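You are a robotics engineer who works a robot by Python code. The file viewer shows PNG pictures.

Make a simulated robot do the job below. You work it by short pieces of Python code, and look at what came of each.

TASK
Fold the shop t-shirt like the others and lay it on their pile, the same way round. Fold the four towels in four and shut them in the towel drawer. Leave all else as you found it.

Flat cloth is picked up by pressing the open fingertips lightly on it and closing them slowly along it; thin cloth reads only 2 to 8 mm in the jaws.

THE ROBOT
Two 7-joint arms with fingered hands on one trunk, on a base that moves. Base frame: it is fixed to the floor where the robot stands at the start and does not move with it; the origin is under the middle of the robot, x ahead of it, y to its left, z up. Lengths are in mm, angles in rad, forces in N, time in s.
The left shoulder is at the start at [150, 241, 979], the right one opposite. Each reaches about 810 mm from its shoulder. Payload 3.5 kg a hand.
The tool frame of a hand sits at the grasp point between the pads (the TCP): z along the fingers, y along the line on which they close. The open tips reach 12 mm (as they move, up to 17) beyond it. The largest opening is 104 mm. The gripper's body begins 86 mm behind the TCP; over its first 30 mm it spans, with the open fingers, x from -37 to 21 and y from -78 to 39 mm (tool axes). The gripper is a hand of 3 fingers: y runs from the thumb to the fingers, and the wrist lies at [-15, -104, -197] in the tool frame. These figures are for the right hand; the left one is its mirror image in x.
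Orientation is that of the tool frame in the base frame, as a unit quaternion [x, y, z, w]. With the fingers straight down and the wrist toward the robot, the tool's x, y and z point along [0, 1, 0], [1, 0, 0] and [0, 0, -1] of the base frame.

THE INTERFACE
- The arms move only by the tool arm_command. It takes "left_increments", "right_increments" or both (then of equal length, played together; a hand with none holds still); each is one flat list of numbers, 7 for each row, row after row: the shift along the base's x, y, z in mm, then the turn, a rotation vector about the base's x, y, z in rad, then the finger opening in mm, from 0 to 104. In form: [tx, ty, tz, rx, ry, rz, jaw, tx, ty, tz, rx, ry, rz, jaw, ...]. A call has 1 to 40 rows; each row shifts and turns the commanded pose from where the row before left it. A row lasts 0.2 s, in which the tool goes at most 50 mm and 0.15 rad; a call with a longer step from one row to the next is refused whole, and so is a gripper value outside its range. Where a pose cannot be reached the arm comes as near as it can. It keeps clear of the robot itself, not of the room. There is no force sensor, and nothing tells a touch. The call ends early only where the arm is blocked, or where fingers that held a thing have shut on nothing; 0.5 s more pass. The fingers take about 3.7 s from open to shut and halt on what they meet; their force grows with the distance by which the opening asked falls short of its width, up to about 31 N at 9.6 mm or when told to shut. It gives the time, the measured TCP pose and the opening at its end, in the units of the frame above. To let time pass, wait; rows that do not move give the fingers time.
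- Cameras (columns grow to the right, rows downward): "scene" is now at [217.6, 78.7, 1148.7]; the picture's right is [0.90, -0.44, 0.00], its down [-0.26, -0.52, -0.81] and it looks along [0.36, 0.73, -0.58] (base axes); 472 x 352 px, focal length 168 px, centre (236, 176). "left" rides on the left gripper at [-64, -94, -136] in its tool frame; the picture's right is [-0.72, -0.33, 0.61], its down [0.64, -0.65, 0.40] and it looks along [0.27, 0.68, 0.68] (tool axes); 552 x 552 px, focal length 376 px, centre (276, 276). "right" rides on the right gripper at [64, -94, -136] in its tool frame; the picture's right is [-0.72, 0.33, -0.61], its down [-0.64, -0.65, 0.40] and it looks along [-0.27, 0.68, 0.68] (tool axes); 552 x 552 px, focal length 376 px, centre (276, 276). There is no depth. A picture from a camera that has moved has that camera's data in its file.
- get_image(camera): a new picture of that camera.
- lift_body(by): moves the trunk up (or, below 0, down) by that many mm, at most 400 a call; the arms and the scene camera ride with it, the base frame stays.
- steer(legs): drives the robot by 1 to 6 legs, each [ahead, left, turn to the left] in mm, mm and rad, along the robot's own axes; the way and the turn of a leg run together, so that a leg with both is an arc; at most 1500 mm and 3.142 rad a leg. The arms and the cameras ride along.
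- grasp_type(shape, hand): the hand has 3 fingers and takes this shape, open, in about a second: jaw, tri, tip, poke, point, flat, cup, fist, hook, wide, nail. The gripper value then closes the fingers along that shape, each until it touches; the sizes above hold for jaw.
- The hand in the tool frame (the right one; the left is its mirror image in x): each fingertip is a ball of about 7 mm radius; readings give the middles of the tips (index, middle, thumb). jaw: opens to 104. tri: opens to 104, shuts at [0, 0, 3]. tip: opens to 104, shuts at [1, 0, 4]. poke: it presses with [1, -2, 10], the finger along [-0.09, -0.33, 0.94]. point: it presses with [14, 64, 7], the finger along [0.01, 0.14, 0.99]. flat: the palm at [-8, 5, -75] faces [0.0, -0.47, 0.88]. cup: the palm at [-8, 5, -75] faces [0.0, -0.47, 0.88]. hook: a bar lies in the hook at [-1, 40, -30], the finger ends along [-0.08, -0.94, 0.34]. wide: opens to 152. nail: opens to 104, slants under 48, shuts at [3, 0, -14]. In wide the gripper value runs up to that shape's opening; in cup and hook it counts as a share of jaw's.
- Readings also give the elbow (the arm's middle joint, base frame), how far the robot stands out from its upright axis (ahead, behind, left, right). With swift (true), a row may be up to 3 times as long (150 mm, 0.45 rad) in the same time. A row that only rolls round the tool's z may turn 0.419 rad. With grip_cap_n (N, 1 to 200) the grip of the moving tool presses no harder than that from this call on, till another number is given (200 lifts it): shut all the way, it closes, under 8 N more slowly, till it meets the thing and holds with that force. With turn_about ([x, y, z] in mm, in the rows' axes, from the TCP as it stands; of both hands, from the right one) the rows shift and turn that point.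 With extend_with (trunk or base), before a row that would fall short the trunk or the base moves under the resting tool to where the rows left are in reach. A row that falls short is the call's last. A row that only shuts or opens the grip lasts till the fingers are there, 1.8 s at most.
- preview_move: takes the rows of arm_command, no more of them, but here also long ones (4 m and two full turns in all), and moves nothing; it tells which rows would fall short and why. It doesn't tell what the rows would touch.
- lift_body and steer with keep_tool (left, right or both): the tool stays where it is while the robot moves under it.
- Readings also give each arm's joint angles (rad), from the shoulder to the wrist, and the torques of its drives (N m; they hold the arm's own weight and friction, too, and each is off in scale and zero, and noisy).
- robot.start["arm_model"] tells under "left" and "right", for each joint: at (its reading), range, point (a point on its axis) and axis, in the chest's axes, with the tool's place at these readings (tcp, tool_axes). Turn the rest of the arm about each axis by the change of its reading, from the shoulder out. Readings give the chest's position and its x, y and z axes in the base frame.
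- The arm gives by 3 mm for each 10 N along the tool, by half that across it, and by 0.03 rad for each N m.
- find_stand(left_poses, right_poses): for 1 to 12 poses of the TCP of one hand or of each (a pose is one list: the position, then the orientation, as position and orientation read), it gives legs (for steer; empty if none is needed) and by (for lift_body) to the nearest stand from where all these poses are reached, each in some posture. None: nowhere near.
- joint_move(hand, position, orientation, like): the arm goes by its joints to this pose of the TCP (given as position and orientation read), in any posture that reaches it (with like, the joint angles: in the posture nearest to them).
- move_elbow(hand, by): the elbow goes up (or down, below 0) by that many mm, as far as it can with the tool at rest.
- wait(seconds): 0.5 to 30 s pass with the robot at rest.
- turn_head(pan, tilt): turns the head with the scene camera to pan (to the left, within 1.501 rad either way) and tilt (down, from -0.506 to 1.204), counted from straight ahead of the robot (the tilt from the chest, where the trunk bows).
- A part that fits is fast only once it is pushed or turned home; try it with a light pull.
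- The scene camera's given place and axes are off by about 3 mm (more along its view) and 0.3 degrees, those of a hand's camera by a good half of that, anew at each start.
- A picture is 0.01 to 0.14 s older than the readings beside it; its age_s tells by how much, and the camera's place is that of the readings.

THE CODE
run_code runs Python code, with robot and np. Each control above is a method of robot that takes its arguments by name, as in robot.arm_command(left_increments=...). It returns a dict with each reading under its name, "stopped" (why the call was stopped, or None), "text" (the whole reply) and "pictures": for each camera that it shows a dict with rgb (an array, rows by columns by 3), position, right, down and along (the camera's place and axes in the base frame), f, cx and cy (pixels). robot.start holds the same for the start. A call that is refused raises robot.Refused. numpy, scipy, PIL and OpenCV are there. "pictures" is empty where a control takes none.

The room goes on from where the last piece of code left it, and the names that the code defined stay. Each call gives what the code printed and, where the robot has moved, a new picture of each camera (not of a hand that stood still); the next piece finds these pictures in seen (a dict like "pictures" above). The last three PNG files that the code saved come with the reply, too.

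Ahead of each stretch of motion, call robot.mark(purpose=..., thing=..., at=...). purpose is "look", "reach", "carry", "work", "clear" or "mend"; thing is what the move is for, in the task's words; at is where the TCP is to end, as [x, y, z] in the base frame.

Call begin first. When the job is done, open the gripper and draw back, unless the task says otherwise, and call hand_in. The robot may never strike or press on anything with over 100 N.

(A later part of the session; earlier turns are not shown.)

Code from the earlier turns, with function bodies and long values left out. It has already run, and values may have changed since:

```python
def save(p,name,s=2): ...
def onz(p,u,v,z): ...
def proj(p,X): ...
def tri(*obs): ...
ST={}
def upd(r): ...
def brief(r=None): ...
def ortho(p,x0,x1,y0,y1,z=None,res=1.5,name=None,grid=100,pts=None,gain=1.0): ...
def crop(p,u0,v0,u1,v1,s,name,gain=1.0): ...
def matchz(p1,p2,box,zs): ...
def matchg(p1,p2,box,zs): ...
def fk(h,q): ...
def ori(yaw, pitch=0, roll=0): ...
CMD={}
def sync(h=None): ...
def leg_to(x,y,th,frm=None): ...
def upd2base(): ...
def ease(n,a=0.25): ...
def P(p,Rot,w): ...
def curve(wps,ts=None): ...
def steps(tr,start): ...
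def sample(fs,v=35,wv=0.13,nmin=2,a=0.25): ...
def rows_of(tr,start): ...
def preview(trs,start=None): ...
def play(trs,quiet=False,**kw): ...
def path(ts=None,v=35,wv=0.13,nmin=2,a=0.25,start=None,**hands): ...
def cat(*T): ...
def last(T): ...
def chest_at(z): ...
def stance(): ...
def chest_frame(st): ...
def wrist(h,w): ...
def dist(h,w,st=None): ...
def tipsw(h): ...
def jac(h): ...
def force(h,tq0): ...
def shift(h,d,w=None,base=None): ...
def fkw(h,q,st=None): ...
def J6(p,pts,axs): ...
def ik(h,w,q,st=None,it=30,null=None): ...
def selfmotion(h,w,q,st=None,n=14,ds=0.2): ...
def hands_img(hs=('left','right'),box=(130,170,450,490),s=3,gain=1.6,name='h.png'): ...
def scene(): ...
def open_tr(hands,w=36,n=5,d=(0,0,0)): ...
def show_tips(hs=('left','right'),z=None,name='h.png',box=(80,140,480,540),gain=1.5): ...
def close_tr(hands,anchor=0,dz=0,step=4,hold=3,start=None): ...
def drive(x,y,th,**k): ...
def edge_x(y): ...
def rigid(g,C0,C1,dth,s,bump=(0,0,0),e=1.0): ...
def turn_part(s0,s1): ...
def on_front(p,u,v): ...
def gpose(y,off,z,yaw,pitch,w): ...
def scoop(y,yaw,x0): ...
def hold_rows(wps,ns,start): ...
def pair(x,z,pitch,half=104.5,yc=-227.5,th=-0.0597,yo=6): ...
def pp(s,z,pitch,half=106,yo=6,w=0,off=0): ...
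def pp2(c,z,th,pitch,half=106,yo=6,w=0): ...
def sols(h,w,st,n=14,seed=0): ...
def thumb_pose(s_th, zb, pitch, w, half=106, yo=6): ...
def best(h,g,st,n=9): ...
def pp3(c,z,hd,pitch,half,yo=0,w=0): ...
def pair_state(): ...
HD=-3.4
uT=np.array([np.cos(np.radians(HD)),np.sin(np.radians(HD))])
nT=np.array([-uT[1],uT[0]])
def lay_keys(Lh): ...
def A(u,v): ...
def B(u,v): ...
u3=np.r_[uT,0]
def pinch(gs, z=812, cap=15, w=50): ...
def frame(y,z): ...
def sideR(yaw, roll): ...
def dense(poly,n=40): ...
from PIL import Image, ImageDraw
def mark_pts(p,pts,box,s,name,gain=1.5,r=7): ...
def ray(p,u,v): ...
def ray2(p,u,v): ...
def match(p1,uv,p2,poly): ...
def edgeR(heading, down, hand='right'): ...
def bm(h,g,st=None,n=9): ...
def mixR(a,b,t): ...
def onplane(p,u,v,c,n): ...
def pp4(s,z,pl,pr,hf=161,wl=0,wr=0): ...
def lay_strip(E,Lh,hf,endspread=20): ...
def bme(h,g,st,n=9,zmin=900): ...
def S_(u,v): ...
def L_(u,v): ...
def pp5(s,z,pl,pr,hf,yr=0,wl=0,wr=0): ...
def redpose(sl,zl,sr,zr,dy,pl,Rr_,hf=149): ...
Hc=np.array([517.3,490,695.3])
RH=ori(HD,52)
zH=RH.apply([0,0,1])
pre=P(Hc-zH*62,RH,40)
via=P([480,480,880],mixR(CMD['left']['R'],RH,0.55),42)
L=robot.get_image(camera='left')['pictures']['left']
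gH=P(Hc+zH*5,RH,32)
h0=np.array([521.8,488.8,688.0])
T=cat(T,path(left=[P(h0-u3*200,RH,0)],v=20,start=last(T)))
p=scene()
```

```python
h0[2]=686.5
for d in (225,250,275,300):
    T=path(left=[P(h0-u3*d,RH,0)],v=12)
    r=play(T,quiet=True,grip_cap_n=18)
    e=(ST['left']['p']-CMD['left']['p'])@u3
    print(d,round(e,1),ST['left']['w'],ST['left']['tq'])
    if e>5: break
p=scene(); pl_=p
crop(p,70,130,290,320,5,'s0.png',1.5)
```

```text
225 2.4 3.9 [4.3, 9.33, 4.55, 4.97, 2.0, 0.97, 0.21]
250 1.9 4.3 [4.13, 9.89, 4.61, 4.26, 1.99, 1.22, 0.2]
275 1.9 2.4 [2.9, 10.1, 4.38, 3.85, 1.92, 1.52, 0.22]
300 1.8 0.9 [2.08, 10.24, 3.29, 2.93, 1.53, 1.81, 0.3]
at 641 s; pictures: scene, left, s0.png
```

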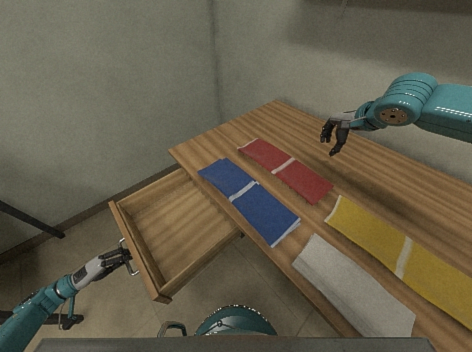

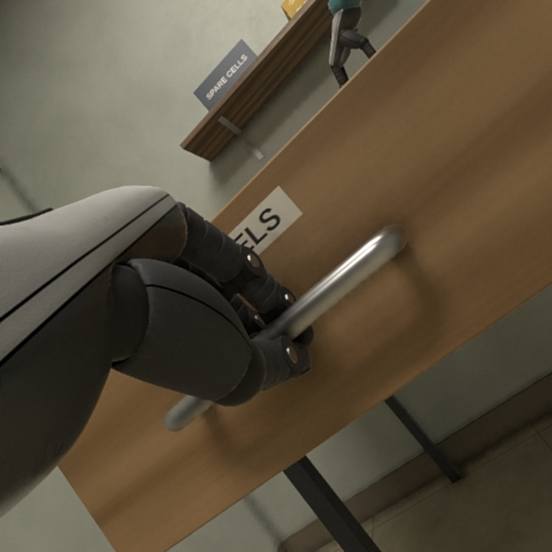

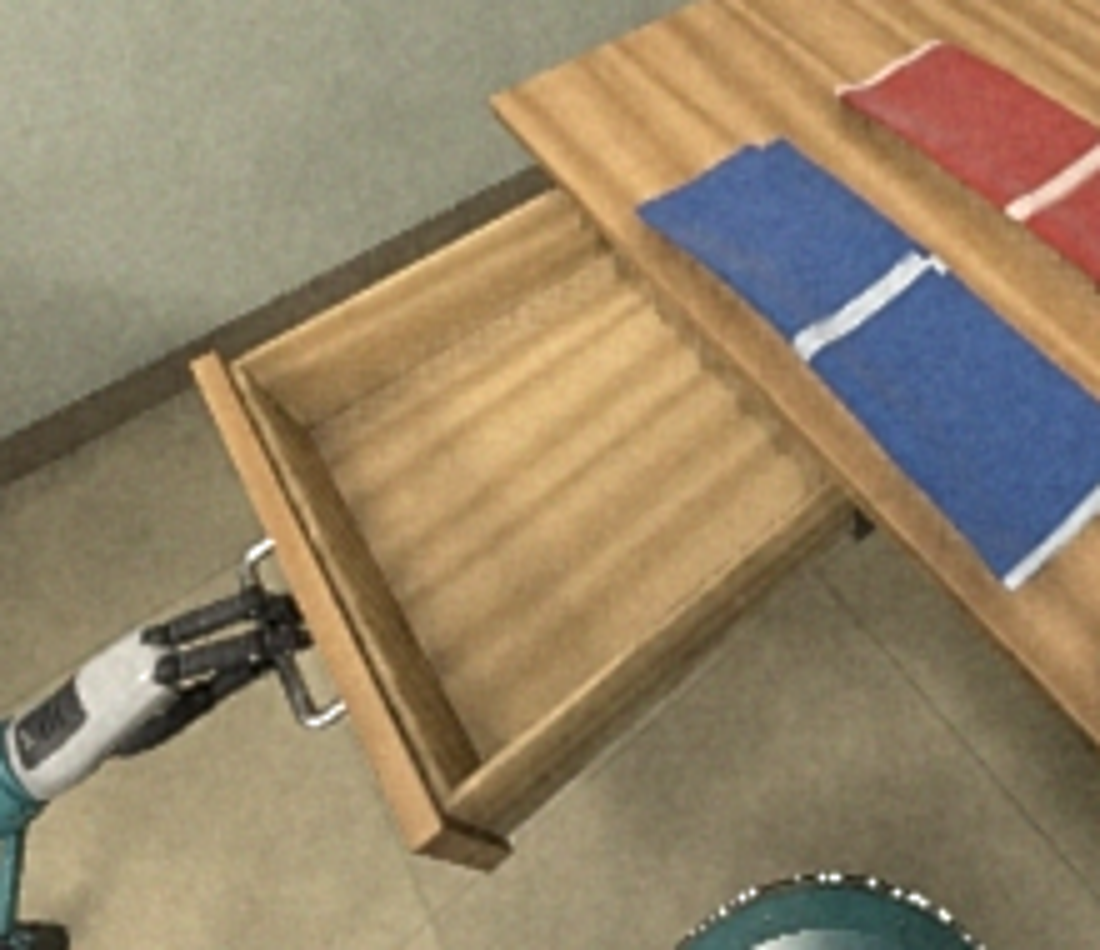

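```python
def C_(u,v): return (70+u/5,130+v/5)
O=np.array([edge_x(490),490.])
def loc(X): return np.r_[(X[:2]-O)@uT,(X[:2]-O)@nT,X[2]].round(1)
for z in (768,772):
    print(z,[loc(onz(pl_,*C_(*q),z)) for q in [(192,362),(213,352),(415,850),(440,820)]])
print('front bottom R',[loc(onz(pl_,*C_(*q),632)) for q in [(490,870),(512,850)]])
for z in (750,760,768):
    print('wall tops',z,[loc(onz(pl_,*C_(*q),z)) for q in [(236,362),(243,368),(552,190),(447,802),(835,488)]])
for z in (635,645,655):
    print('floor',z,[loc(onz(pl_,*C_(*q),z)) for q in [(310,428),(600,250),(478,758)]])
```

```text
768 [array([-298.8,  199. ,  768. ]), array([-284.4,  198.1,  768. ]), array([-296.9, -196.9,  768. ]), array([-281.6, -193.3,  768. ])]
772 [array([-297.8,  194.8,  772. ]), array([-283.5,  193.8,  772. ]), array([-295.9, -198.2,  772. ]), array([-280.8, -194.6,  772. ])]
front bottom R [array([-298.1, -194.2,  632. ]), array([-282.6, -194.1,  632. ])]
wall tops 750 [array([-277.7,  195.5,  750. ]), array([-275.3,  186.3,  750. ]), array([ -1.9, 199. , 750. ]), array([-279., -182.,  750.]), array([   2.7, -187.7,  750. ])]
wall tops 760 [array([-275.7,  185.4,  760. ]), array([-273.4,  176.2,  760. ]), array([ -4.9, 188.7, 760. ]), array([-277. , -185.4,  760. ]), array([  -0.4, -191.1,  760. ])]
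wall tops 768 [array([-274.1,  177.2,  768. ]), array([-271.8,  168.2,  768. ]), array([ -7.2, 180.5, 768. ]), array([-275.4, -188.2,  768. ]), array([  -2.8, -193.7,  768. ])]
floor 635 [array([-273. ,  197.7,  635. ]), array([ 26.2, 206.4, 635. ]), array([-275.4, -132.8,  635. ])]
floor 645 [array([-271.4,  189.2,  645. ]), array([ 23.4, 197.8, 645. ]), array([-273.8, -136.4,  645. ])]
floor 655 [array([-269.8,  180.8,  655. ]), array([ 20.5, 189.2, 655. ]), array([-272.1, -139.9,  655. ])]
at 641 s; pictures: none, as the robot has not moved
```

```python
for d in (318,338):
    T=path(left=[P(h0-u3*d,RH,0)],v=10)
    assert preview(T)
    r=play(T,quiet=True)
    e=(ST['left']['p']-CMD['left']['p'])@u3
    print(d,round(e,1),ST['left']['w'],ST['left']['tq'])
    if e>5: break
p=scene(); pm=p
crop(p,70,130,290,330,4,'s0.png',1.5)
```

```text
preview(2 rows,k=1): every row is in reach
318 1.7 0.4 [2.15, 11.11, 3.91, 2.54, 1.59, 1.3, 0.22]
preview(3 rows,k=1): every row is in reach
338 1.6 0.4 [2.23, 11.45, 3.9, 2.34, 1.54, 1.28, 0.23]
at 643 s; pictures: scene, left, s0.png
```

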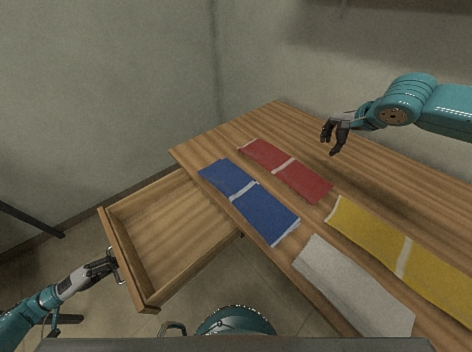

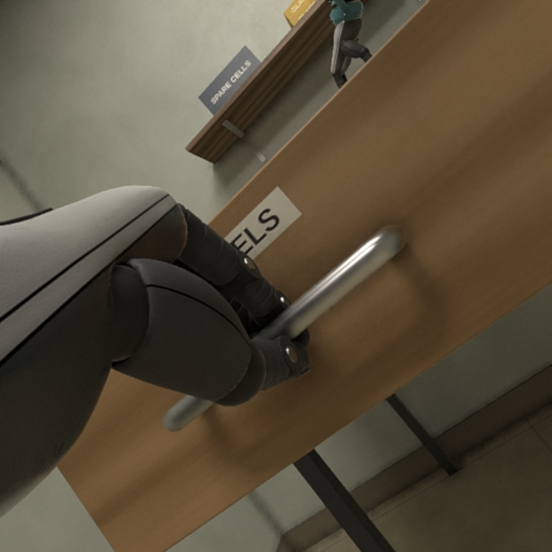

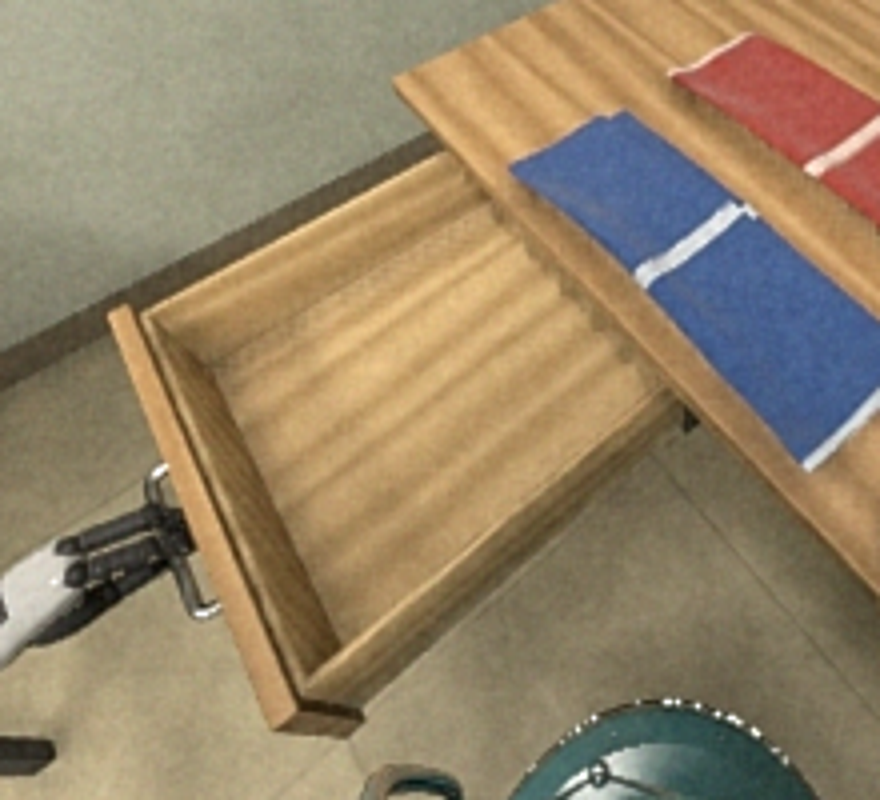

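```python
def simq(h,tr,st=None):
    q=np.array(ST[h]['q'],float); out=[]
    for w in tr:
        r_=ik(h,w,q,st or stance())
        q=np.array(r_[0] if isinstance(r_,tuple) else r_); out.append(q.copy())
    return np.array(out)
pH_=CMD['left']['p'].copy()
T0={'left':[P(pH_+u3*1.5,RH,w) for w in (14,24,34,38)]}
W=[P(pH_-zH*48,RH,40),P([165,500,850],ori(5,38),46),P([300,490,950],ori(10,16),52),P([420,470,985],ori(10,2),56)]
T1=path(left=W,v=40,start=last(T0))
TT=cat(T0,T1); print(len(TT['left']),preview(TT))
print(simq('left',TT['left'])[::2].round(2))
```

```text
preview(29 rows,k=1): left hand would fall short: row 25, 26, 27, 28 (row 25: joint 6, 7 at its end (1 is at the shoulder); short by 17.0 mm and 0.035 rad; another posture of the arm reaches the last pose; with extend_with the robot looks for a place from which the rows are in reach)
29 False
[[-0.13  0.65  0.14  0.86 -0.61  1.53  0.86]
 [-0.13  0.65  0.14  0.86 -0.61  1.53  0.86]
 [-0.13  0.66  0.14  0.86 -0.61  1.54  0.86]
 [-0.13  0.67  0.15  0.83 -0.6   1.57  0.85]
 [-0.16  0.69  0.17  0.82 -0.59  1.6   0.85]
 [-0.23  0.71  0.21  0.9  -0.55  1.58  0.88]
 [-0.48  0.74  0.33  1.25 -0.51  1.36  0.99]
 [-0.81  0.77  0.56  1.67 -0.49  1.07  1.15]
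 [-1.07  0.8   0.8   1.99 -0.53  0.82  1.35]
 [-1.39  0.98  1.09  2.28 -0.67  0.46  1.72]
 [-2.45  1.14  2.12  2.45 -1.14  0.05  2.6 ]
 [-3.15  0.79  2.82  2.46 -0.92 -0.19  2.78]
 [-3.29  0.59  3.06  2.4  -0.75 -0.15  2.88]
 [-3.35  0.48  3.18  2.33 -0.67 -0.1   2.95]
 [-3.37  0.44  3.22  2.3  -0.65 -0.07  2.97]]
at 643 s; pictures: scene
```

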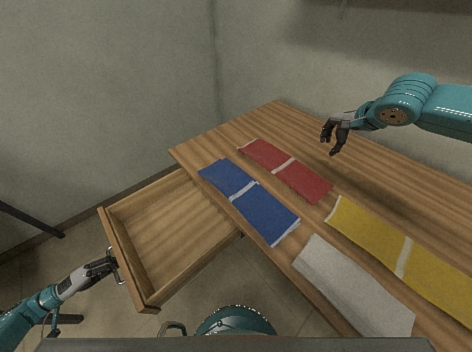

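```python
print(ST.keys())
brief()
print(CMD)
```

```text
dict_keys(['left', 'right', 'base', 'chest', 'cax', 't', 'head', 'trunk'])
left [185.9 507.8 685.6] [0.653 0.616 0.302 0.32 ] w 0.4 q [-0.127, 0.651, 0.14, 0.859, -0.607, 1.538, 0.853] el [-28.0, 335.0, 919.0]
right [862.4 218.3 974.5] [0.379 0.925 0.018 0.006] w 45.3 q [1.913, 1.037, -1.749, 1.857, 1.1, -1.072, 0.965] el [774.0, -151.0, 1180.0]
base [249.9, 9.5, 0.791] chest [ 291.5   51.4 1158.1] t 642.6
{'left': {'p': array([184.395, 508.846, 686.5  ]), 'R': Rotation.from_matrix(array([[ 0.059,  0.615,  0.787],
                            [ 0.998, -0.037, -0.047],
                            [-0.   ,  0.788, -0.616]])), 'w': 0.0}, 'right': {'p': array([862. , 218.8, 974.7]), 'R': Rotation.from_matrix(array([[-0.713,  0.701,  0.025],
                            [ 0.702,  0.712,  0.029],
                            [ 0.003,  0.038, -0.999]])), 'w': 46.0}}
at 643 s; pictures: none, as the robot has not moved
```

```python
ps=robot.get_image(camera='scene')['pictures']['scene']
pl=robot.get_image(camera='left')['pictures']['left']
pr=robot.get_image(camera='right')['pictures']['right']
Image.fromarray(np.asarray(ps['rgb']).astype(np.uint8)).resize((1416,1056),Image.BICUBIC).save('s.png')
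Image.fromarray(np.asarray(pl['rgb']).astype(np.uint8)).save('l.png')
Image.fromarray(np.asarray(pr['rgb']).astype(np.uint8)).save('r.png')
print({k:ps[k] for k in ps if k!='rgb'})
```

```text
{'position': array([ 366. ,  126.5, 1308.7]), 'right': array([ 0.71 , -0.704,  0.   ]), 'down': array([-0.53 , -0.534, -0.659]), 'along': array([ 0.464,  0.468, -0.752]), 'f': 168.5, 'cx': 236.0, 'cy': 176.0, 'age_s': 0.024}
at 643 s; pictures: s.png, l.png, r.png
```

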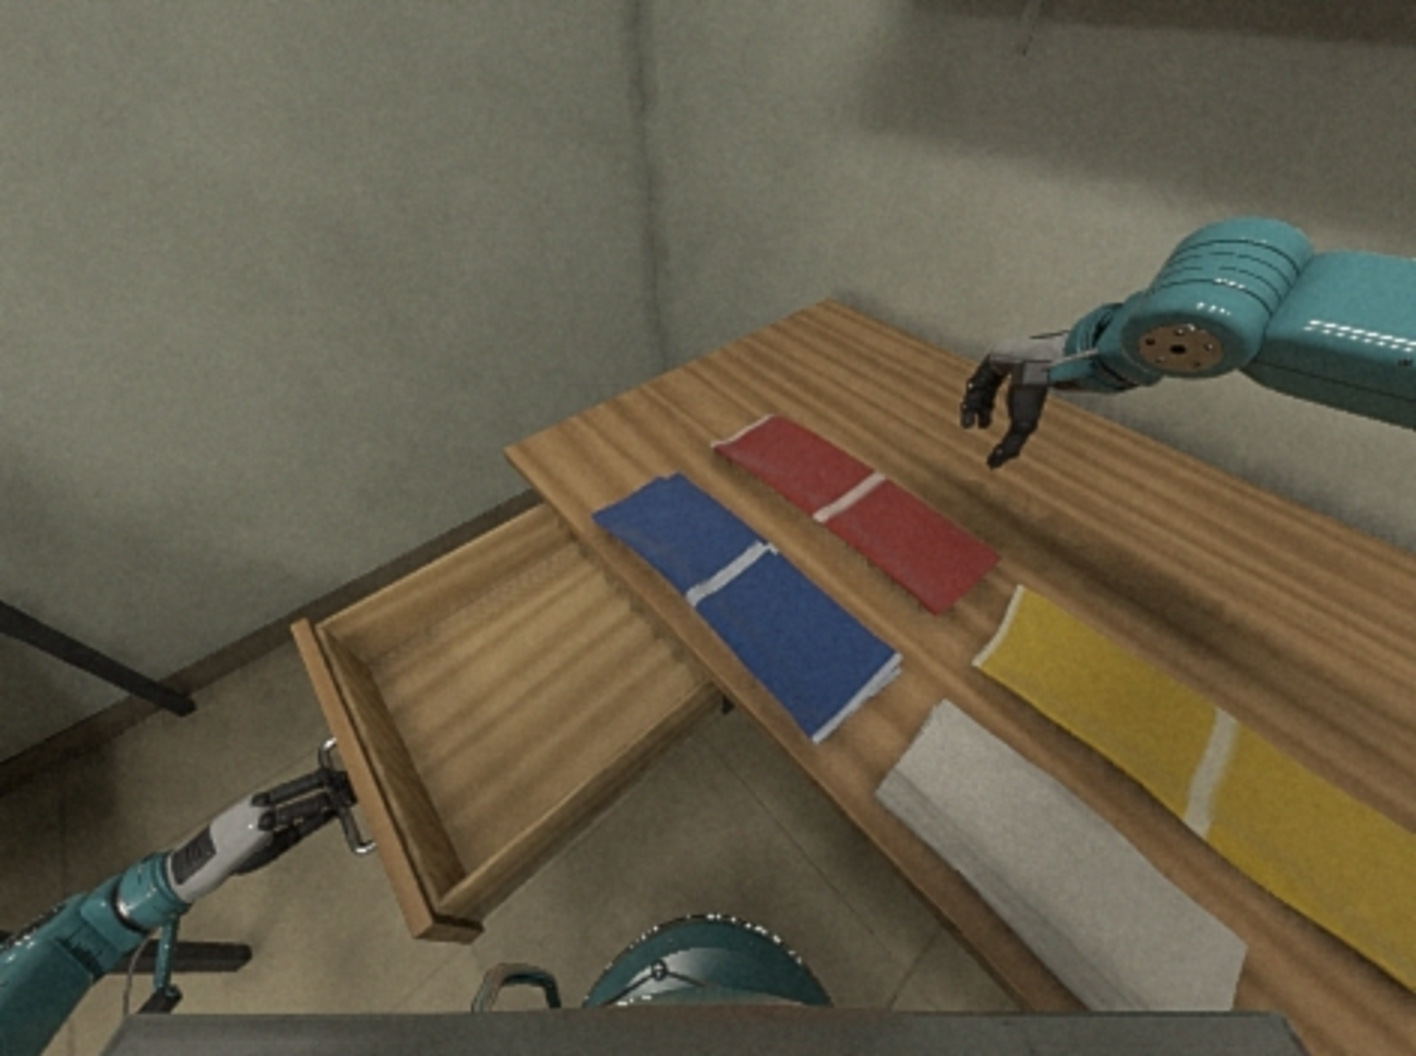

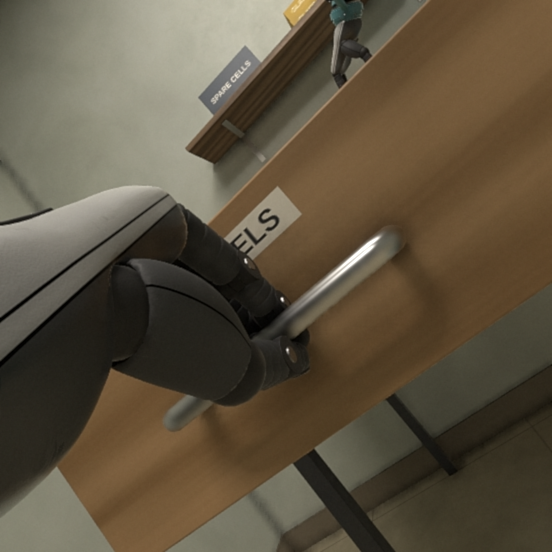

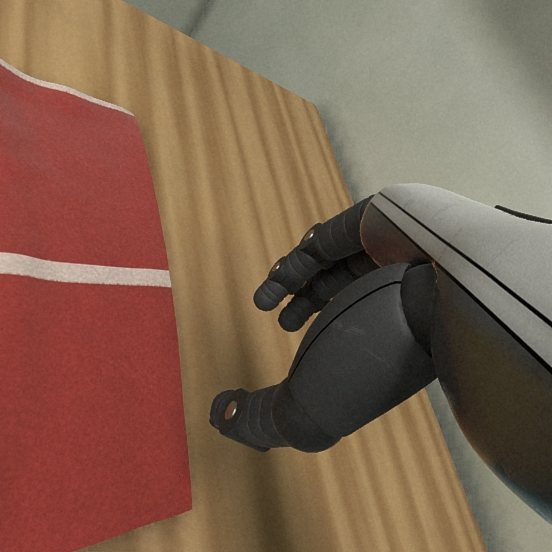

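```python
ortho(ps,480,1000,-380,680,z=807,res=0.9,name='o1.png',grid=50,gain=1.3)
ortho(ps,150,700,230,760,z=652,res=0.7,name='o2.png',grid=50,gain=1.5)
C={'blue':(643,355),'red':(857,341),'yellow':(800,-97),'white':(617,-24)}
for st in ([285,-15,0,1158],[285,-15,-0.1,1158],[290,0,-0.15,1158],[285,-15,0,1220],[285,-15,0.1,1158]):
    print(st)
    for nm,h,yw in(('blue','left',-93),('red','left',-93),('yellow','right',87),('white','right',87)):
        o=[]
        for z in(816,1060):
            g=P([*C[nm],z],ori(yw,0),50)
            o.append((int(dist(h,g,st)),bme(h,g,st,n=7)))
        print('  ',nm,o)
```

```text
[285, -15, 0, 1158]
   blue [(403, (0.7, 1132)), (391, (0.47, 1203))]
   red [(574, (0.5, 1091)), (565, (0.25, 1210))]
   yellow [(469, (0.91, 1022)), (458, (0.64, 1232))]
   white [(322, (0.34, 961)), (307, (0.28, 1171))]
[285, -15, -0.1, 1158]
   blue [(392, (0.65, 1148)), (379, (0.44, 1198))]
   red [(557, (0.54, 1071)), (548, (0.28, 1205))]
   yellow [(493, (0.81, 1088)), (483, (0.61, 1161))]
   white [(345, (0.44, 951)), (331, (0.38, 1166))]
[290, 0, -0.15, 1158]
   blue [(374, (0.57, 1158)), (361, (0.37, 1165))]
   red [(538, (0.62, 1074)), (529, (0.33, 1237))]
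   yellow [(498, (0.77, 1087)), (489, (0.59, 1162))]
   white [(347, (0.45, 951)), (333, (0.39, 1166))]
[285, -15, 0, 1220]
   blue [(442, (0.83, 1111)), (394, (0.55, 1238))]
   red [(609, (-9, 0)), (574, (0.3, 1242))]
   yellow [(508, (0.87, 1119)), (467, (0.72, 1259))]
   white [(368, (0.54, 934)), (309, (0.29, 1171))]
[285, -15, 0.1, 1158]
   blue [(418, (0.77, 1092)), (406, (0.43, 1188))]
   red [(593, (-9, 0)), (585, (-9, 0))]
   yellow [(445, (0.91, 1030)), (434, (0.69, 1227))]
   white [(300, (0.25, 973)), (284, (0.19, 1063))]
at 643 s; pictures: o1.png, o2.png
```

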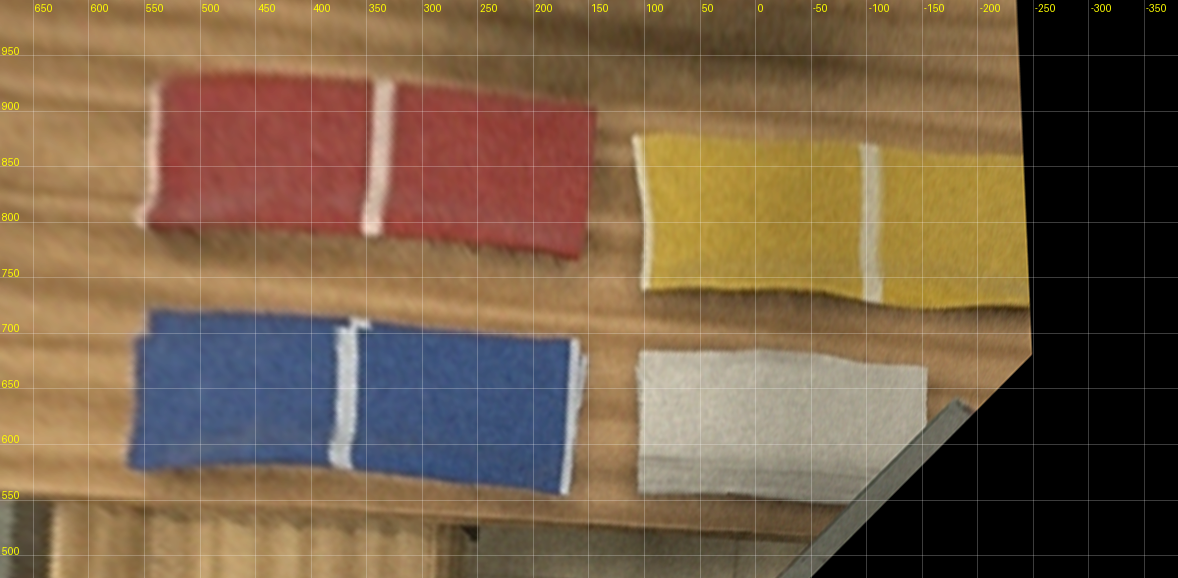

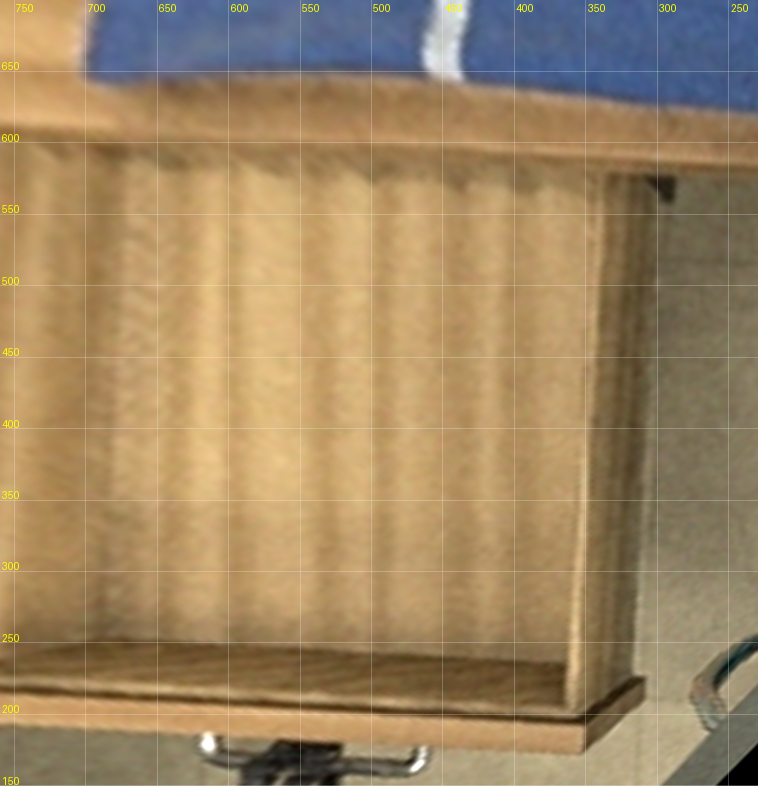

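```python
def DW(a,b,z): return np.r_[O+uT*a+nT*b,z]
YB=86.6
for st in ([280,-10,1.5,1158],[280,-10,1.3,1158],[280,-10,1.15,1158],[280,-10,1.3,1090]):
    print(st)
    for h,a in(('left',-228),('right',-82)):
        o=[]
        for b,z,pi in((-160,1010,0),(-160,860,-8),(-60,770,-20),(50,678,-28),(70,800,-10)):
            g=P(DW(a,b,z),ori(YB,pi),20); o.append((int(dist(h,g,st)),bme(h,g,st,n=7,zmin=850)))
        print('  away',h,o)
        o=[]
        for b,z,pi in((160,1010,10),(160,860,8),(60,770,12),(-50,678,14)):
            g=P(DW(a,b,z),ori(YB,pi),20); o.append((int(dist(h,g,st)),bme(h,g,st,n=7,zmin=850)))
        print('  towd',h,o)
```

```text
[280, -10, 1.5, 1158]
  away left [(297, (0.24, 1293)), (321, (0.3, 1266)), (448, (0.6, 1050)), (595, (-9, 0)), (516, (0.48, 1079))]
  towd left [(515, (0.48, 1194)), (532, (0.44, 1099)), (474, (0.56, 1019)), (456, (0.58, 931))]
  away right [(192, (-0.16, 1148)), (228, (-0.03, 912)), (389, (0.63, 1068)), (554, (0.67, 1027)), (466, (0.87, 1089))]
  towd right [(466, (0.87, 1192)), (485, (0.88, 1038)), (419, (0.78, 904)), (397, (0.67, 921))]
[280, -10, 1.3, 1158]
  away left [(256, (0.08, 1288)), (278, (0.17, 1242)), (402, (0.61, 1054)), (550, (0.59, 1023)), (467, (0.76, 1083))]
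  towd left [(465, (0.7, 1196)), (483, (0.79, 1103)), (430, (0.63, 1024)), (423, (0.61, 881))]
  away right [(241, (0.02, 1128)), (276, (0.16, 983)), (435, (0.79, 1061)), (599, (-9, 0)), (514, (0.61, 1083))]
  towd right [(516, (0.6, 1192)), (534, (0.54, 1101)), (463, (0.76, 1031)), (430, (0.83, 900))]
[280, -10, 1.15, 1158]
  away left [(223, (-0.04, 1425)), (245, (0.04, 1219)), (368, (0.54, 1060)), (517, (0.87, 1029)), (431, (0.73, 1088))]
  towd left [(427, (0.61, 1193)), (446, (0.76, 1107)), (398, (0.57, 891)), (399, (0.64, 856))]
  away right [(277, (0.16, 1114)), (311, (0.3, 1094)), (470, (0.59, 1058)), (633, (-9, 0)), (551, (0.32, 1080))]
  towd right [(554, (0.29, 1186)), (571, (0.2, 1097)), (497, (0.54, 1027)), (457, (0.71, 950))]
[280, -10, 1.3, 1090]
  away left [(263, (0.11, 1313)), (246, (0.04, 1106)), (355, (0.48, 1031)), (497, (0.77, 991)), (425, (0.63, 1058))]
  towd left [(449, (0.61, 1173)), (445, (0.69, 1078)), (377, (0.45, 994)), (359, (0.3, 982))]
  away right [(244, (0.04, 1154)), (239, (0.01, 968)), (390, (0.64, 1037)), (549, (0.48, 989)), (474, (0.7, 1058))]
  towd right [(500, (0.64, 1169)), (498, (0.64, 1076)), (412, (0.74, 1001)), (364, (0.52, 912))]
at 643 s; pictures: none, as the robot has not moved
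```

```python
c=CMD['left']
T1=path(left=[P(c['p'],c['R'],38)],nmin=5)
p1=c['p']-zH*46
T2=path(left=[P(p1,c['R'],40),P(p1+[-6,-2,75],ori(HD-3,46),46),P([185,505,920],ori(HD-15,30),56)],ts=[0,0.25,0.55,1],v=32,start=last(T1))
TR=cat(T1,T2)
print(len(TR['left']))
preview(TR)
Q=simq('left',TR['left']); print(Q[::3].round(2)); print(Q[-1].round(2))
for w in TR['left'][::2]: print(w['p'].round(0),end=' ')
st=[285,-15,0.15,1158]
g=P([643,356,900],ori(-92.7,0),56)
for e,m,q in sols('left',g,st): print(e.round(0),round(m,2),q.round(2))
```

```text
18
preview(18 rows,k=1): every row is in reach
[[-0.13  0.66  0.14  0.86 -0.61  1.54  0.86]
 [-0.13  0.66  0.14  0.86 -0.61  1.54  0.86]
 [-0.15  0.68  0.16  0.85 -0.59  1.57  0.86]
 [-0.37  0.76  0.27  1.1  -0.53  1.49  0.95]
 [-0.73  0.89  0.53  1.53 -0.5   1.3   1.14]
 [-1.    1.03  0.89  1.84 -0.58  1.18  1.43]]
[-1.04  1.07  0.99  1.9  -0.61  1.17  1.54]
[184. 509. 686.] [184. 509. 686.] [184. 509. 686.] [170. 510. 692.] [148. 511. 716.] [143. 510. 762.] [145. 508. 816.] [162. 507. 872.] [181. 505. 913.] [ 404.  527. 1181.] 0.37 [ 2.1   1.24 -2.2   1.8   2.3  -1.14 -1.51]
[ 400.  529. 1163.] 0.6 [ 1.91  1.27 -1.97  1.8   2.23 -1.19 -1.46]
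[ 397.  530. 1148.] 0.69 [ 1.72  1.29 -1.74  1.8   2.17 -1.24 -1.42]
[ 395.  530. 1133.] 0.72 [ 1.53  1.29 -1.51  1.8   2.12 -1.29 -1.39]
[ 393.  529. 1118.] 0.67 [ 1.34  1.28 -1.28  1.8   2.07 -1.34 -1.36]
[ 391.  527. 1102.] 0.61 [ 1.16  1.26 -1.05  1.8   2.02 -1.4  -1.33]
[ 391.  522. 1082.] 0.54 [ 0.98  1.21 -0.82  1.8   1.96 -1.47 -1.3 ]
[ 392.  515. 1057.] 0.44 [ 0.82  1.14 -0.58  1.8   1.88 -1.56 -1.26]
[ 396.  499. 1024.] 0.3 [ 0.69  1.02 -0.35  1.8   1.78 -1.7  -1.23]
[409. 470. 981.] 0.1 [ 0.61  0.83 -0.12  1.8   1.63 -1.91 -1.2 ]
[436. 418. 939.] -0.18 [ 0.61  0.57  0.11  1.8   1.42 -2.19 -1.21]
[ 432.  503. 1249.] 0.2 [-0.66  2.13  0.34  1.8   2.66 -0.95 -1.79]
[522. 288. 927.] -0.71 [ 0.81  0.03  0.57  1.8   0.51 -2.71 -1.76]
[560. 240. 959.] -1.53 [ 0.97 -0.17  0.8   1.8   2.83 -3.54  0.7 ]
at 643 s; pictures: scene
```

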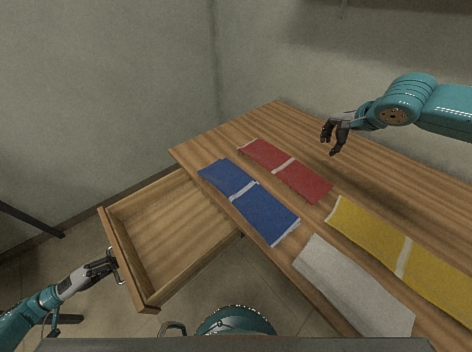

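```python
C={'blue':(643,356),'red':(858,346),'yellow':(798,-96),'white':(618,-23)}
def ev(st,lst):
    print(st)
    for nm,h,yw in lst:
        o=[]
        for z in(816,1050):
            g=P([*C[nm],z],ori(yw,0),50)
            S=[x for x in sols(h,g,st,n=7) if x[0][2]>900]
            b=max(S,key=lambda x:x[1]) if S else None
            o.append((int(dist(h,g,st)),None if b is None else (round(float(b[1]),2),b[0].round(0).tolist(),b[2].round(1).tolist())))
        print('  ',nm,h,yw,o)
ev([248,9,0.79,1158],[('blue','left',87),('yellow','right',90),('red','right',85),('white','right',89)])
ev([280,-5,0.6,1158],[('blue','left',87),('yellow','right',90)])
ev([290,0,0.0,1158],[('red','left',85),('white','right',89)])
ev([290,0,-0.15,1158],[('red','left',85),('red','left',-95),('white','right',89)])
ev([290,0,0.15,1158],[('red','left',85),('white','right',89)])
```

```text
[248, 9, 0.79, 1158]
   blue left 87 [(509, (0.26, [383.0, 386.0, 1069.0], [1.5, -0.1, -1.7, 1.2, 0.8, -1.7, 2.1])), (497, (0.17, [377.0, 387.0, 1254.0], [2.1, -0.1, -1.7, 1.3, 1.4, -1.8, 2.1]))]
   yellow right 90 [(378, (0.56, [648.0, -351.0, 1182.0], [1.2, 1.9, -1.7, 1.9, 2.3, -0.6, -1.3])), (363, (0.52, [607.0, -375.0, 1174.0], [1.7, 2.0, -1.2, 2.0, 2.2, -1.3, -0.8]))]
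   red right 85 [(537, (0.91, [743.0, -9.0, 1048.0], [1.3, 0.5, -1.2, 1.0, 1.4, -0.9, -0.4])), (527, (0.87, [760.0, -17.0, 1215.0], [2.0, 0.6, -1.7, 1.1, 1.9, -1.0, -0.2]))]
   white right 89 [(211, (-0.09, [728.0, -239.0, 1251.0], [-0.4, 2.1, -0.7, 2.6, -0.8, -0.5, 1.9])), (182, (-0.19, [596.0, -380.0, 1132.0], [2.0, 2.0, -1.2, 2.7, 2.1, -1.3, -0.0]))]
[280, -5, 0.6, 1158]
   blue left 87 [(435, (0.37, [458.0, 413.0, 1174.0], [1.9, 0.1, -2.2, 1.7, 1.2, -1.5, 2.6])), (422, (0.37, [394.0, 370.0, 1357.0], [2.5, 0.1, -2.2, 1.7, 1.8, -1.5, 2.2]))]
   yellow right 90 [(362, (0.51, [668.0, -397.0, 1149.0], [0.8, 1.6, -1.2, 2.0, 1.9, -0.6, -0.9])), (345, (0.44, [648.0, -411.0, 1165.0], [1.7, 1.7, -1.2, 2.1, 2.1, -1.3, -0.6]))]
[290, 0, 0.0, 1158]
   red left 85 [(484, (0.37, [638.0, 382.0, 1157.0], [1.8, 0.6, -2.2, 1.4, 1.3, -1.5, 2.4])), (472, (0.27, [599.0, 391.0, 1285.0], [2.3, 0.6, -2.2, 1.4, 1.5, -1.7, 2.1]))]
   white right 89 [(317, (0.32, [554.0, -393.0, 967.0], [0.9, 0.6, -1.2, 2.2, 1.0, -1.2, -0.2])), (298, (0.25, [641.0, -319.0, 1044.0], [1.3, 0.3, -0.7, 2.3, 1.5, -1.7, 0.2]))]
[290, 0, -0.15, 1158]
   red left 85 [(451, (0.37, [653.0, 400.0, 1159.0], [1.8, 0.8, -2.2, 1.6, 1.2, -1.5, 2.5])), (438, (0.15, [613.0, 414.0, 1269.0], [2.4, 0.9, -2.2, 1.6, 1.4, -1.9, 2.2]))]
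   red left -95 [(544, (0.58, [609.0, 435.0, 1074.0], [1.2, 1.0, -1.2, 0.9, 2.0, -1.4, -1.7])), (533, (0.33, [603.0, 442.0, 1233.0], [2.3, 1.0, -2.2, 1.0, 2.5, -1.6, -1.6]))]
   white right 89 [(351, (0.47, [520.0, -377.0, 953.0], [0.9, 0.4, -1.2, 2.0, 1.1, -1.2, -0.3])), (334, (0.4, [602.0, -390.0, 1155.0], [1.7, 0.4, -1.2, 2.1, 1.7, -1.2, 0.0]))]
[290, 0, 0.15, 1158]
   red left 85 [(520, (0.37, [617.0, 358.0, 1148.0], [1.8, 0.3, -2.2, 1.1, 1.3, -1.4, 2.3])), (508, (0.34, [583.0, 361.0, 1286.0], [2.3, 0.3, -2.2, 1.2, 1.6, -1.7, 2.0]))]
   white right 89 [(284, (0.19, [517.0, -360.0, 907.0], [0.4, 0.6, -0.7, 2.3, 0.9, -1.4, -0.3])), (262, (0.11, [673.0, -339.0, 1069.0], [1.3, 0.6, -0.7, 2.4, 1.6, -1.6, 0.3]))]
at 643 s; pictures: none, as the robot has not moved
```

```python
st=list(stance())
g=P([643,356,900],ori(87.3,0),56)
S=sols('left',g,st,n=14)
for e,m,q in S: print(e.round(0),round(m,2),q.round(2))
qg=max(S,key=lambda x:x[1])[2]
q0=Q[-1]
for s in np.linspace(0,1,11):
    q=q0+(qg-q0)*s
    p,M,pts,axs=fkw('left',q)
    cam=p+M@[-64,-94,-136]
    print(round(s,1),'tcp',p.round(0),'cam',cam.round(0),'wr',pts[5].round(0),'el',pts[3].round(0),'z',M[:,2].round(2))
for stt in ([248,9,1.3,1158],[262,0,1.3,1158],[262,0,1.4,1158]):
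  print(stt)
  for h,a in(('left',-228),('right',-82)):
        o=[]
        for b,z,pi in((140,1030,6),(165,860,8),(60,770,12),(-50,678,14)):
            g=P(DW(a,b,z),ori(YB,pi),20); o.append((int(dist(h,g,stt)),bme(h,g,stt,n=7,zmin=850)))
        print('  towd',h,o)
```

```text
[ 401.  356. 1233.] 0.13 [ 2.08 -0.27 -2.2   1.33  1.57 -1.38  2.28]
[ 395.  385. 1190.] 0.23 [ 1.9  -0.18 -1.97  1.33  1.32 -1.59  2.25]
[ 389.  399. 1143.] 0.22 [ 1.72 -0.12 -1.74  1.33  1.06 -1.78  2.17]
[ 383.  397. 1094.] 0.06 [ 1.53 -0.11 -1.51  1.33  0.78 -1.94  2.05]
[ 378.  380. 1049.] -0.05 [ 1.34 -0.15 -1.28  1.33  0.46 -2.06  1.87]
[ 375.  348. 1009.] -0.11 [ 1.16 -0.22 -1.05  1.33  0.09 -2.12  1.64]
[373. 302. 981.] -0.09 [ 0.99 -0.35 -0.82  1.33 -0.3  -2.1   1.38]
[374. 247. 970.] -0.11 [ 0.84 -0.51 -0.58  1.33 -0.69 -1.98  1.15]
[377. 190. 979.] -0.31 [ 0.72 -0.71 -0.35  1.33 -1.03 -1.8   0.99]
[ 382.  143. 1006.] -0.51 [ 0.65 -0.91 -0.12  1.33 -1.31 -1.6   0.9 ]
[ 387.  114. 1039.] -0.68 [ 0.65 -1.08  0.11  1.33 -1.53 -1.42  0.87]
[ 391.   99. 1068.] -0.8 [ 0.71 -1.2   0.34  1.33 -1.69 -1.28  0.88]
[ 394.   92. 1090.] -0.88 [ 0.83 -1.28  0.57  1.33 -1.81 -1.19  0.9 ]
[ 396.   89. 1106.] -0.93 [ 0.98 -1.33  0.8   1.33 -1.9  -1.13  0.92]
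0.0 tcp [185. 505. 920.] cam [ 23. 491. 991.] wr [  10.  579. 1039.] el [-139.  350. 1096.] z [ 0.47 -0.16 -0.87]
0.1 tcp [229. 553. 923.] cam [ 69. 485. 958.] wr [ 12. 566. 975.] el [-128.  332. 1038.] z [ 0.74 -0.09 -0.66]
0.2 tcp [278. 598. 912.] cam [136. 494. 936.] wr [ 58. 554. 911.] el [-93. 328. 978.] z [ 0.91 -0.02 -0.42]
0.3 tcp [354. 622. 888.] cam [222. 510. 927.] wr [146. 541. 868.] el [-37. 339. 928.] z [ 0.98 -0.01 -0.22]
0.4 tcp [468. 606. 872.] cam [327. 518. 934.] wr [260. 523. 859.] el [ 36. 360. 897.] z [ 0.99 -0.09 -0.07]
0.5 tcp [596. 539. 878.] cam [445. 499. 962.] wr [378. 490. 888.] el [119. 386. 893.] z [ 0.96 -0.27 -0.01]
0.6 tcp [698. 428. 899.] cam [ 557.  444. 1005.] wr [478. 439. 942.] el [201. 410. 917.] z [ 0.86 -0.5  -0.06]
0.7 tcp [741. 312. 905.] cam [ 639.  360. 1042.] wr [ 549.  375. 1001.] el [275. 425. 966.] z [ 0.67 -0.7  -0.25]
0.8 tcp [728. 246. 885.] cam [ 683.  278. 1054.] wr [ 589.  312. 1047.] el [ 334.  428. 1034.] z [ 0.43 -0.71 -0.56]
0.9 tcp [689. 266. 866.] cam [ 699.  237. 1041.] wr [ 610.  267. 1076.] el [ 375.  414. 1112.] z [ 0.19 -0.46 -0.87]
1.0 tcp [643. 356. 900.] cam [ 703.  259. 1036.] wr [ 623.  252. 1097.] el [ 395.  385. 1190.] z [ 0. -0. -1.]
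[248, 9, 1.3, 1158]
  towd left [(464, (0.61, 1218)), (489, (0.7, 1101)), (437, (0.56, 1018)), (434, (0.58, 872))]
  towd right [(491, (0.74, 1212)), (519, (0.66, 1103)), (444, (0.87, 1034)), (414, (0.75, 910))]
[262, 0, 1.3, 1158]
  towd left [(463, (0.63, 1216)), (488, (0.74, 1102)), (434, (0.59, 1021)), (429, (0.59, 876))]
  towd right [(501, (0.68, 1211)), (528, (0.6, 1102)), (453, (0.83, 1032)), (421, (0.79, 905))]
[262, 0, 1.4, 1158]
  towd left [(488, (0.62, 1217)), (513, (0.57, 1100)), (456, (0.65, 1018)), (446, (0.58, 873))]
  towd right [(475, (0.86, 1211)), (503, (0.78, 1104)), (430, (0.83, 965)), (405, (0.71, 916))]
at 643 s; pictures: none, as the robot has not moved
```

```python
c=CMD['left']
T1=path(left=[P(c['p'],c['R'],38)],nmin=5)
p1=c['p']-zH*46
T2=path(left=[P(p1,c['R'],40),P(p1+[-6,0,80],ori(HD,46),46),P([185,530,955],ori(HD,34),56)],ts=[0,0.25,0.55,1],v=34,start=last(T1))
TR=cat(T1,T2)
assert preview(TR)
robot.mark(purpose='clear',thing='towel drawer handle',at=[185,530,955])
r=play(TR,grip_cap_n=15)
```

```text
preview(20 rows,k=1): every row is in reach
left p [185.5 528.4 955.6] err [ 0.5 -1.6  0.6] rot 0.005 w 54.2 tips [[-5.4, 33.7, 3.9], [10.9, 34.0, 4.4], [0.4, -35.0, 3.3]] 
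   q [-0.848, 0.873, 1.047, 1.988, -0.752, 1.107, 1.824] tq [-0.96, 5.43, 5.43, 1.26, 0.79, -0.19, 0.23] el [-141.0, 308.0, 1051.0]
at 649 s; pictures: scene, left
```

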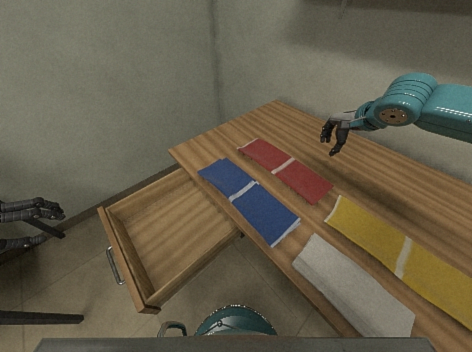

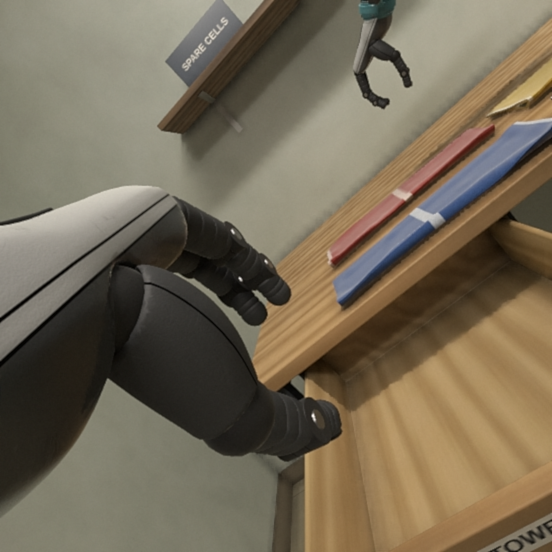

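```python
pL=seen['left'];pS=seen['scene']
crop(pL,290,220,552,552,3,'a.png',gain=1.2)
crop(pS,90,150,260,320,5,'b.png',gain=1.5)
q0=np.array(ST['left']['q'])
g=P([643,356,935],ori(87.3,6),56)
S=sols('left',g,list(stance()),n=14)
for e,m,q in S[:5]: print(e.round(0),round(m,2),q.round(2))
qg=max(S,key=lambda x:x[1])[2]
for s in np.linspace(0,1,11):
    q=q0+(qg-q0)*s
    p,M,pts,axs=fkw('left',q)
    cam=p+M@[-64,-94,-136]
    print(round(s,1),'tcp',p.round(0),'cam',cam.round(0),'wr',pts[5].round(0),'el',pts[3].round(0),'z',M[:,2].round(2))
```

```text
[ 401.  338. 1255.] 0.08 [ 2.17 -0.32 -2.2   1.35  1.59 -1.45  2.3 ]
[ 398.  373. 1212.] 0.19 [ 1.98 -0.21 -1.97  1.35  1.32 -1.67  2.27]
[ 394.  390. 1163.] 0.14 [ 1.78 -0.16 -1.74  1.35  1.05 -1.87  2.19]
[ 391.  390. 1111.] -0.03 [ 1.58 -0.15 -1.51  1.35  0.75 -2.04  2.05]
[ 387.  373. 1062.] -0.15 [ 1.39 -0.18 -1.28  1.35  0.39 -2.15  1.84]
0.0 tcp [186. 528. 956.] cam [  28.  474. 1015.] wr [ -10.  556. 1060.] el [-140.  308. 1051.] z [ 0.56 -0.04 -0.83]
0.1 tcp [241. 570. 972.] cam [ 88. 481. 986.] wr [ 18. 554. 988.] el [-109.  305.  990.] z [ 0.85 -0.02 -0.52]
0.2 tcp [300. 612. 976.] cam [163. 501. 975.] wr [ 90. 553. 929.] el [-58. 315. 936.] z [ 0.98  0.01 -0.2 ]
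0.3 tcp [389. 635. 969.] cam [253. 521. 980.] wr [195. 546. 901.] el [ 10. 336. 899.] z [1.   0.01 0.05]
0.4 tcp [513. 613. 970.] cam [ 361.  526. 1002.] wr [315. 525. 912.] el [ 88. 363. 885.] z [ 0.98 -0.08  0.18]
0.5 tcp [643. 532. 986.] cam [ 478.  498. 1041.] wr [426. 484. 956.] el [169. 391. 898.] z [ 0.94 -0.27  0.19]
0.6 tcp [ 735.  405. 1001.] cam [ 582.  428. 1087.] wr [ 513.  421. 1015.] el [244. 412. 936.] z [ 0.85 -0.52  0.07]
0.7 tcp [765. 281. 986.] cam [ 654.  330. 1115.] wr [ 568.  347. 1067.] el [308. 422. 993.] z [ 0.68 -0.71 -0.2 ]
0.8 tcp [743. 221. 940.] cam [ 690.  244. 1108.] wr [ 596.  281. 1098.] el [ 356.  420. 1063.] z [ 0.45 -0.68 -0.58]
0.9 tcp [696. 256. 905.] cam [ 701.  211. 1076.] wr [ 611.  239. 1111.] el [ 386.  403. 1139.] z [ 0.22 -0.38 -0.9 ]
1.0 tcp [643. 356. 935.] cam [ 702.  245. 1060.] wr [ 622.  232. 1120.] el [ 398.  373. 1212.] z [ 0.    0.1  -0.99]
at 649 s; pictures: a.png, b.png
```

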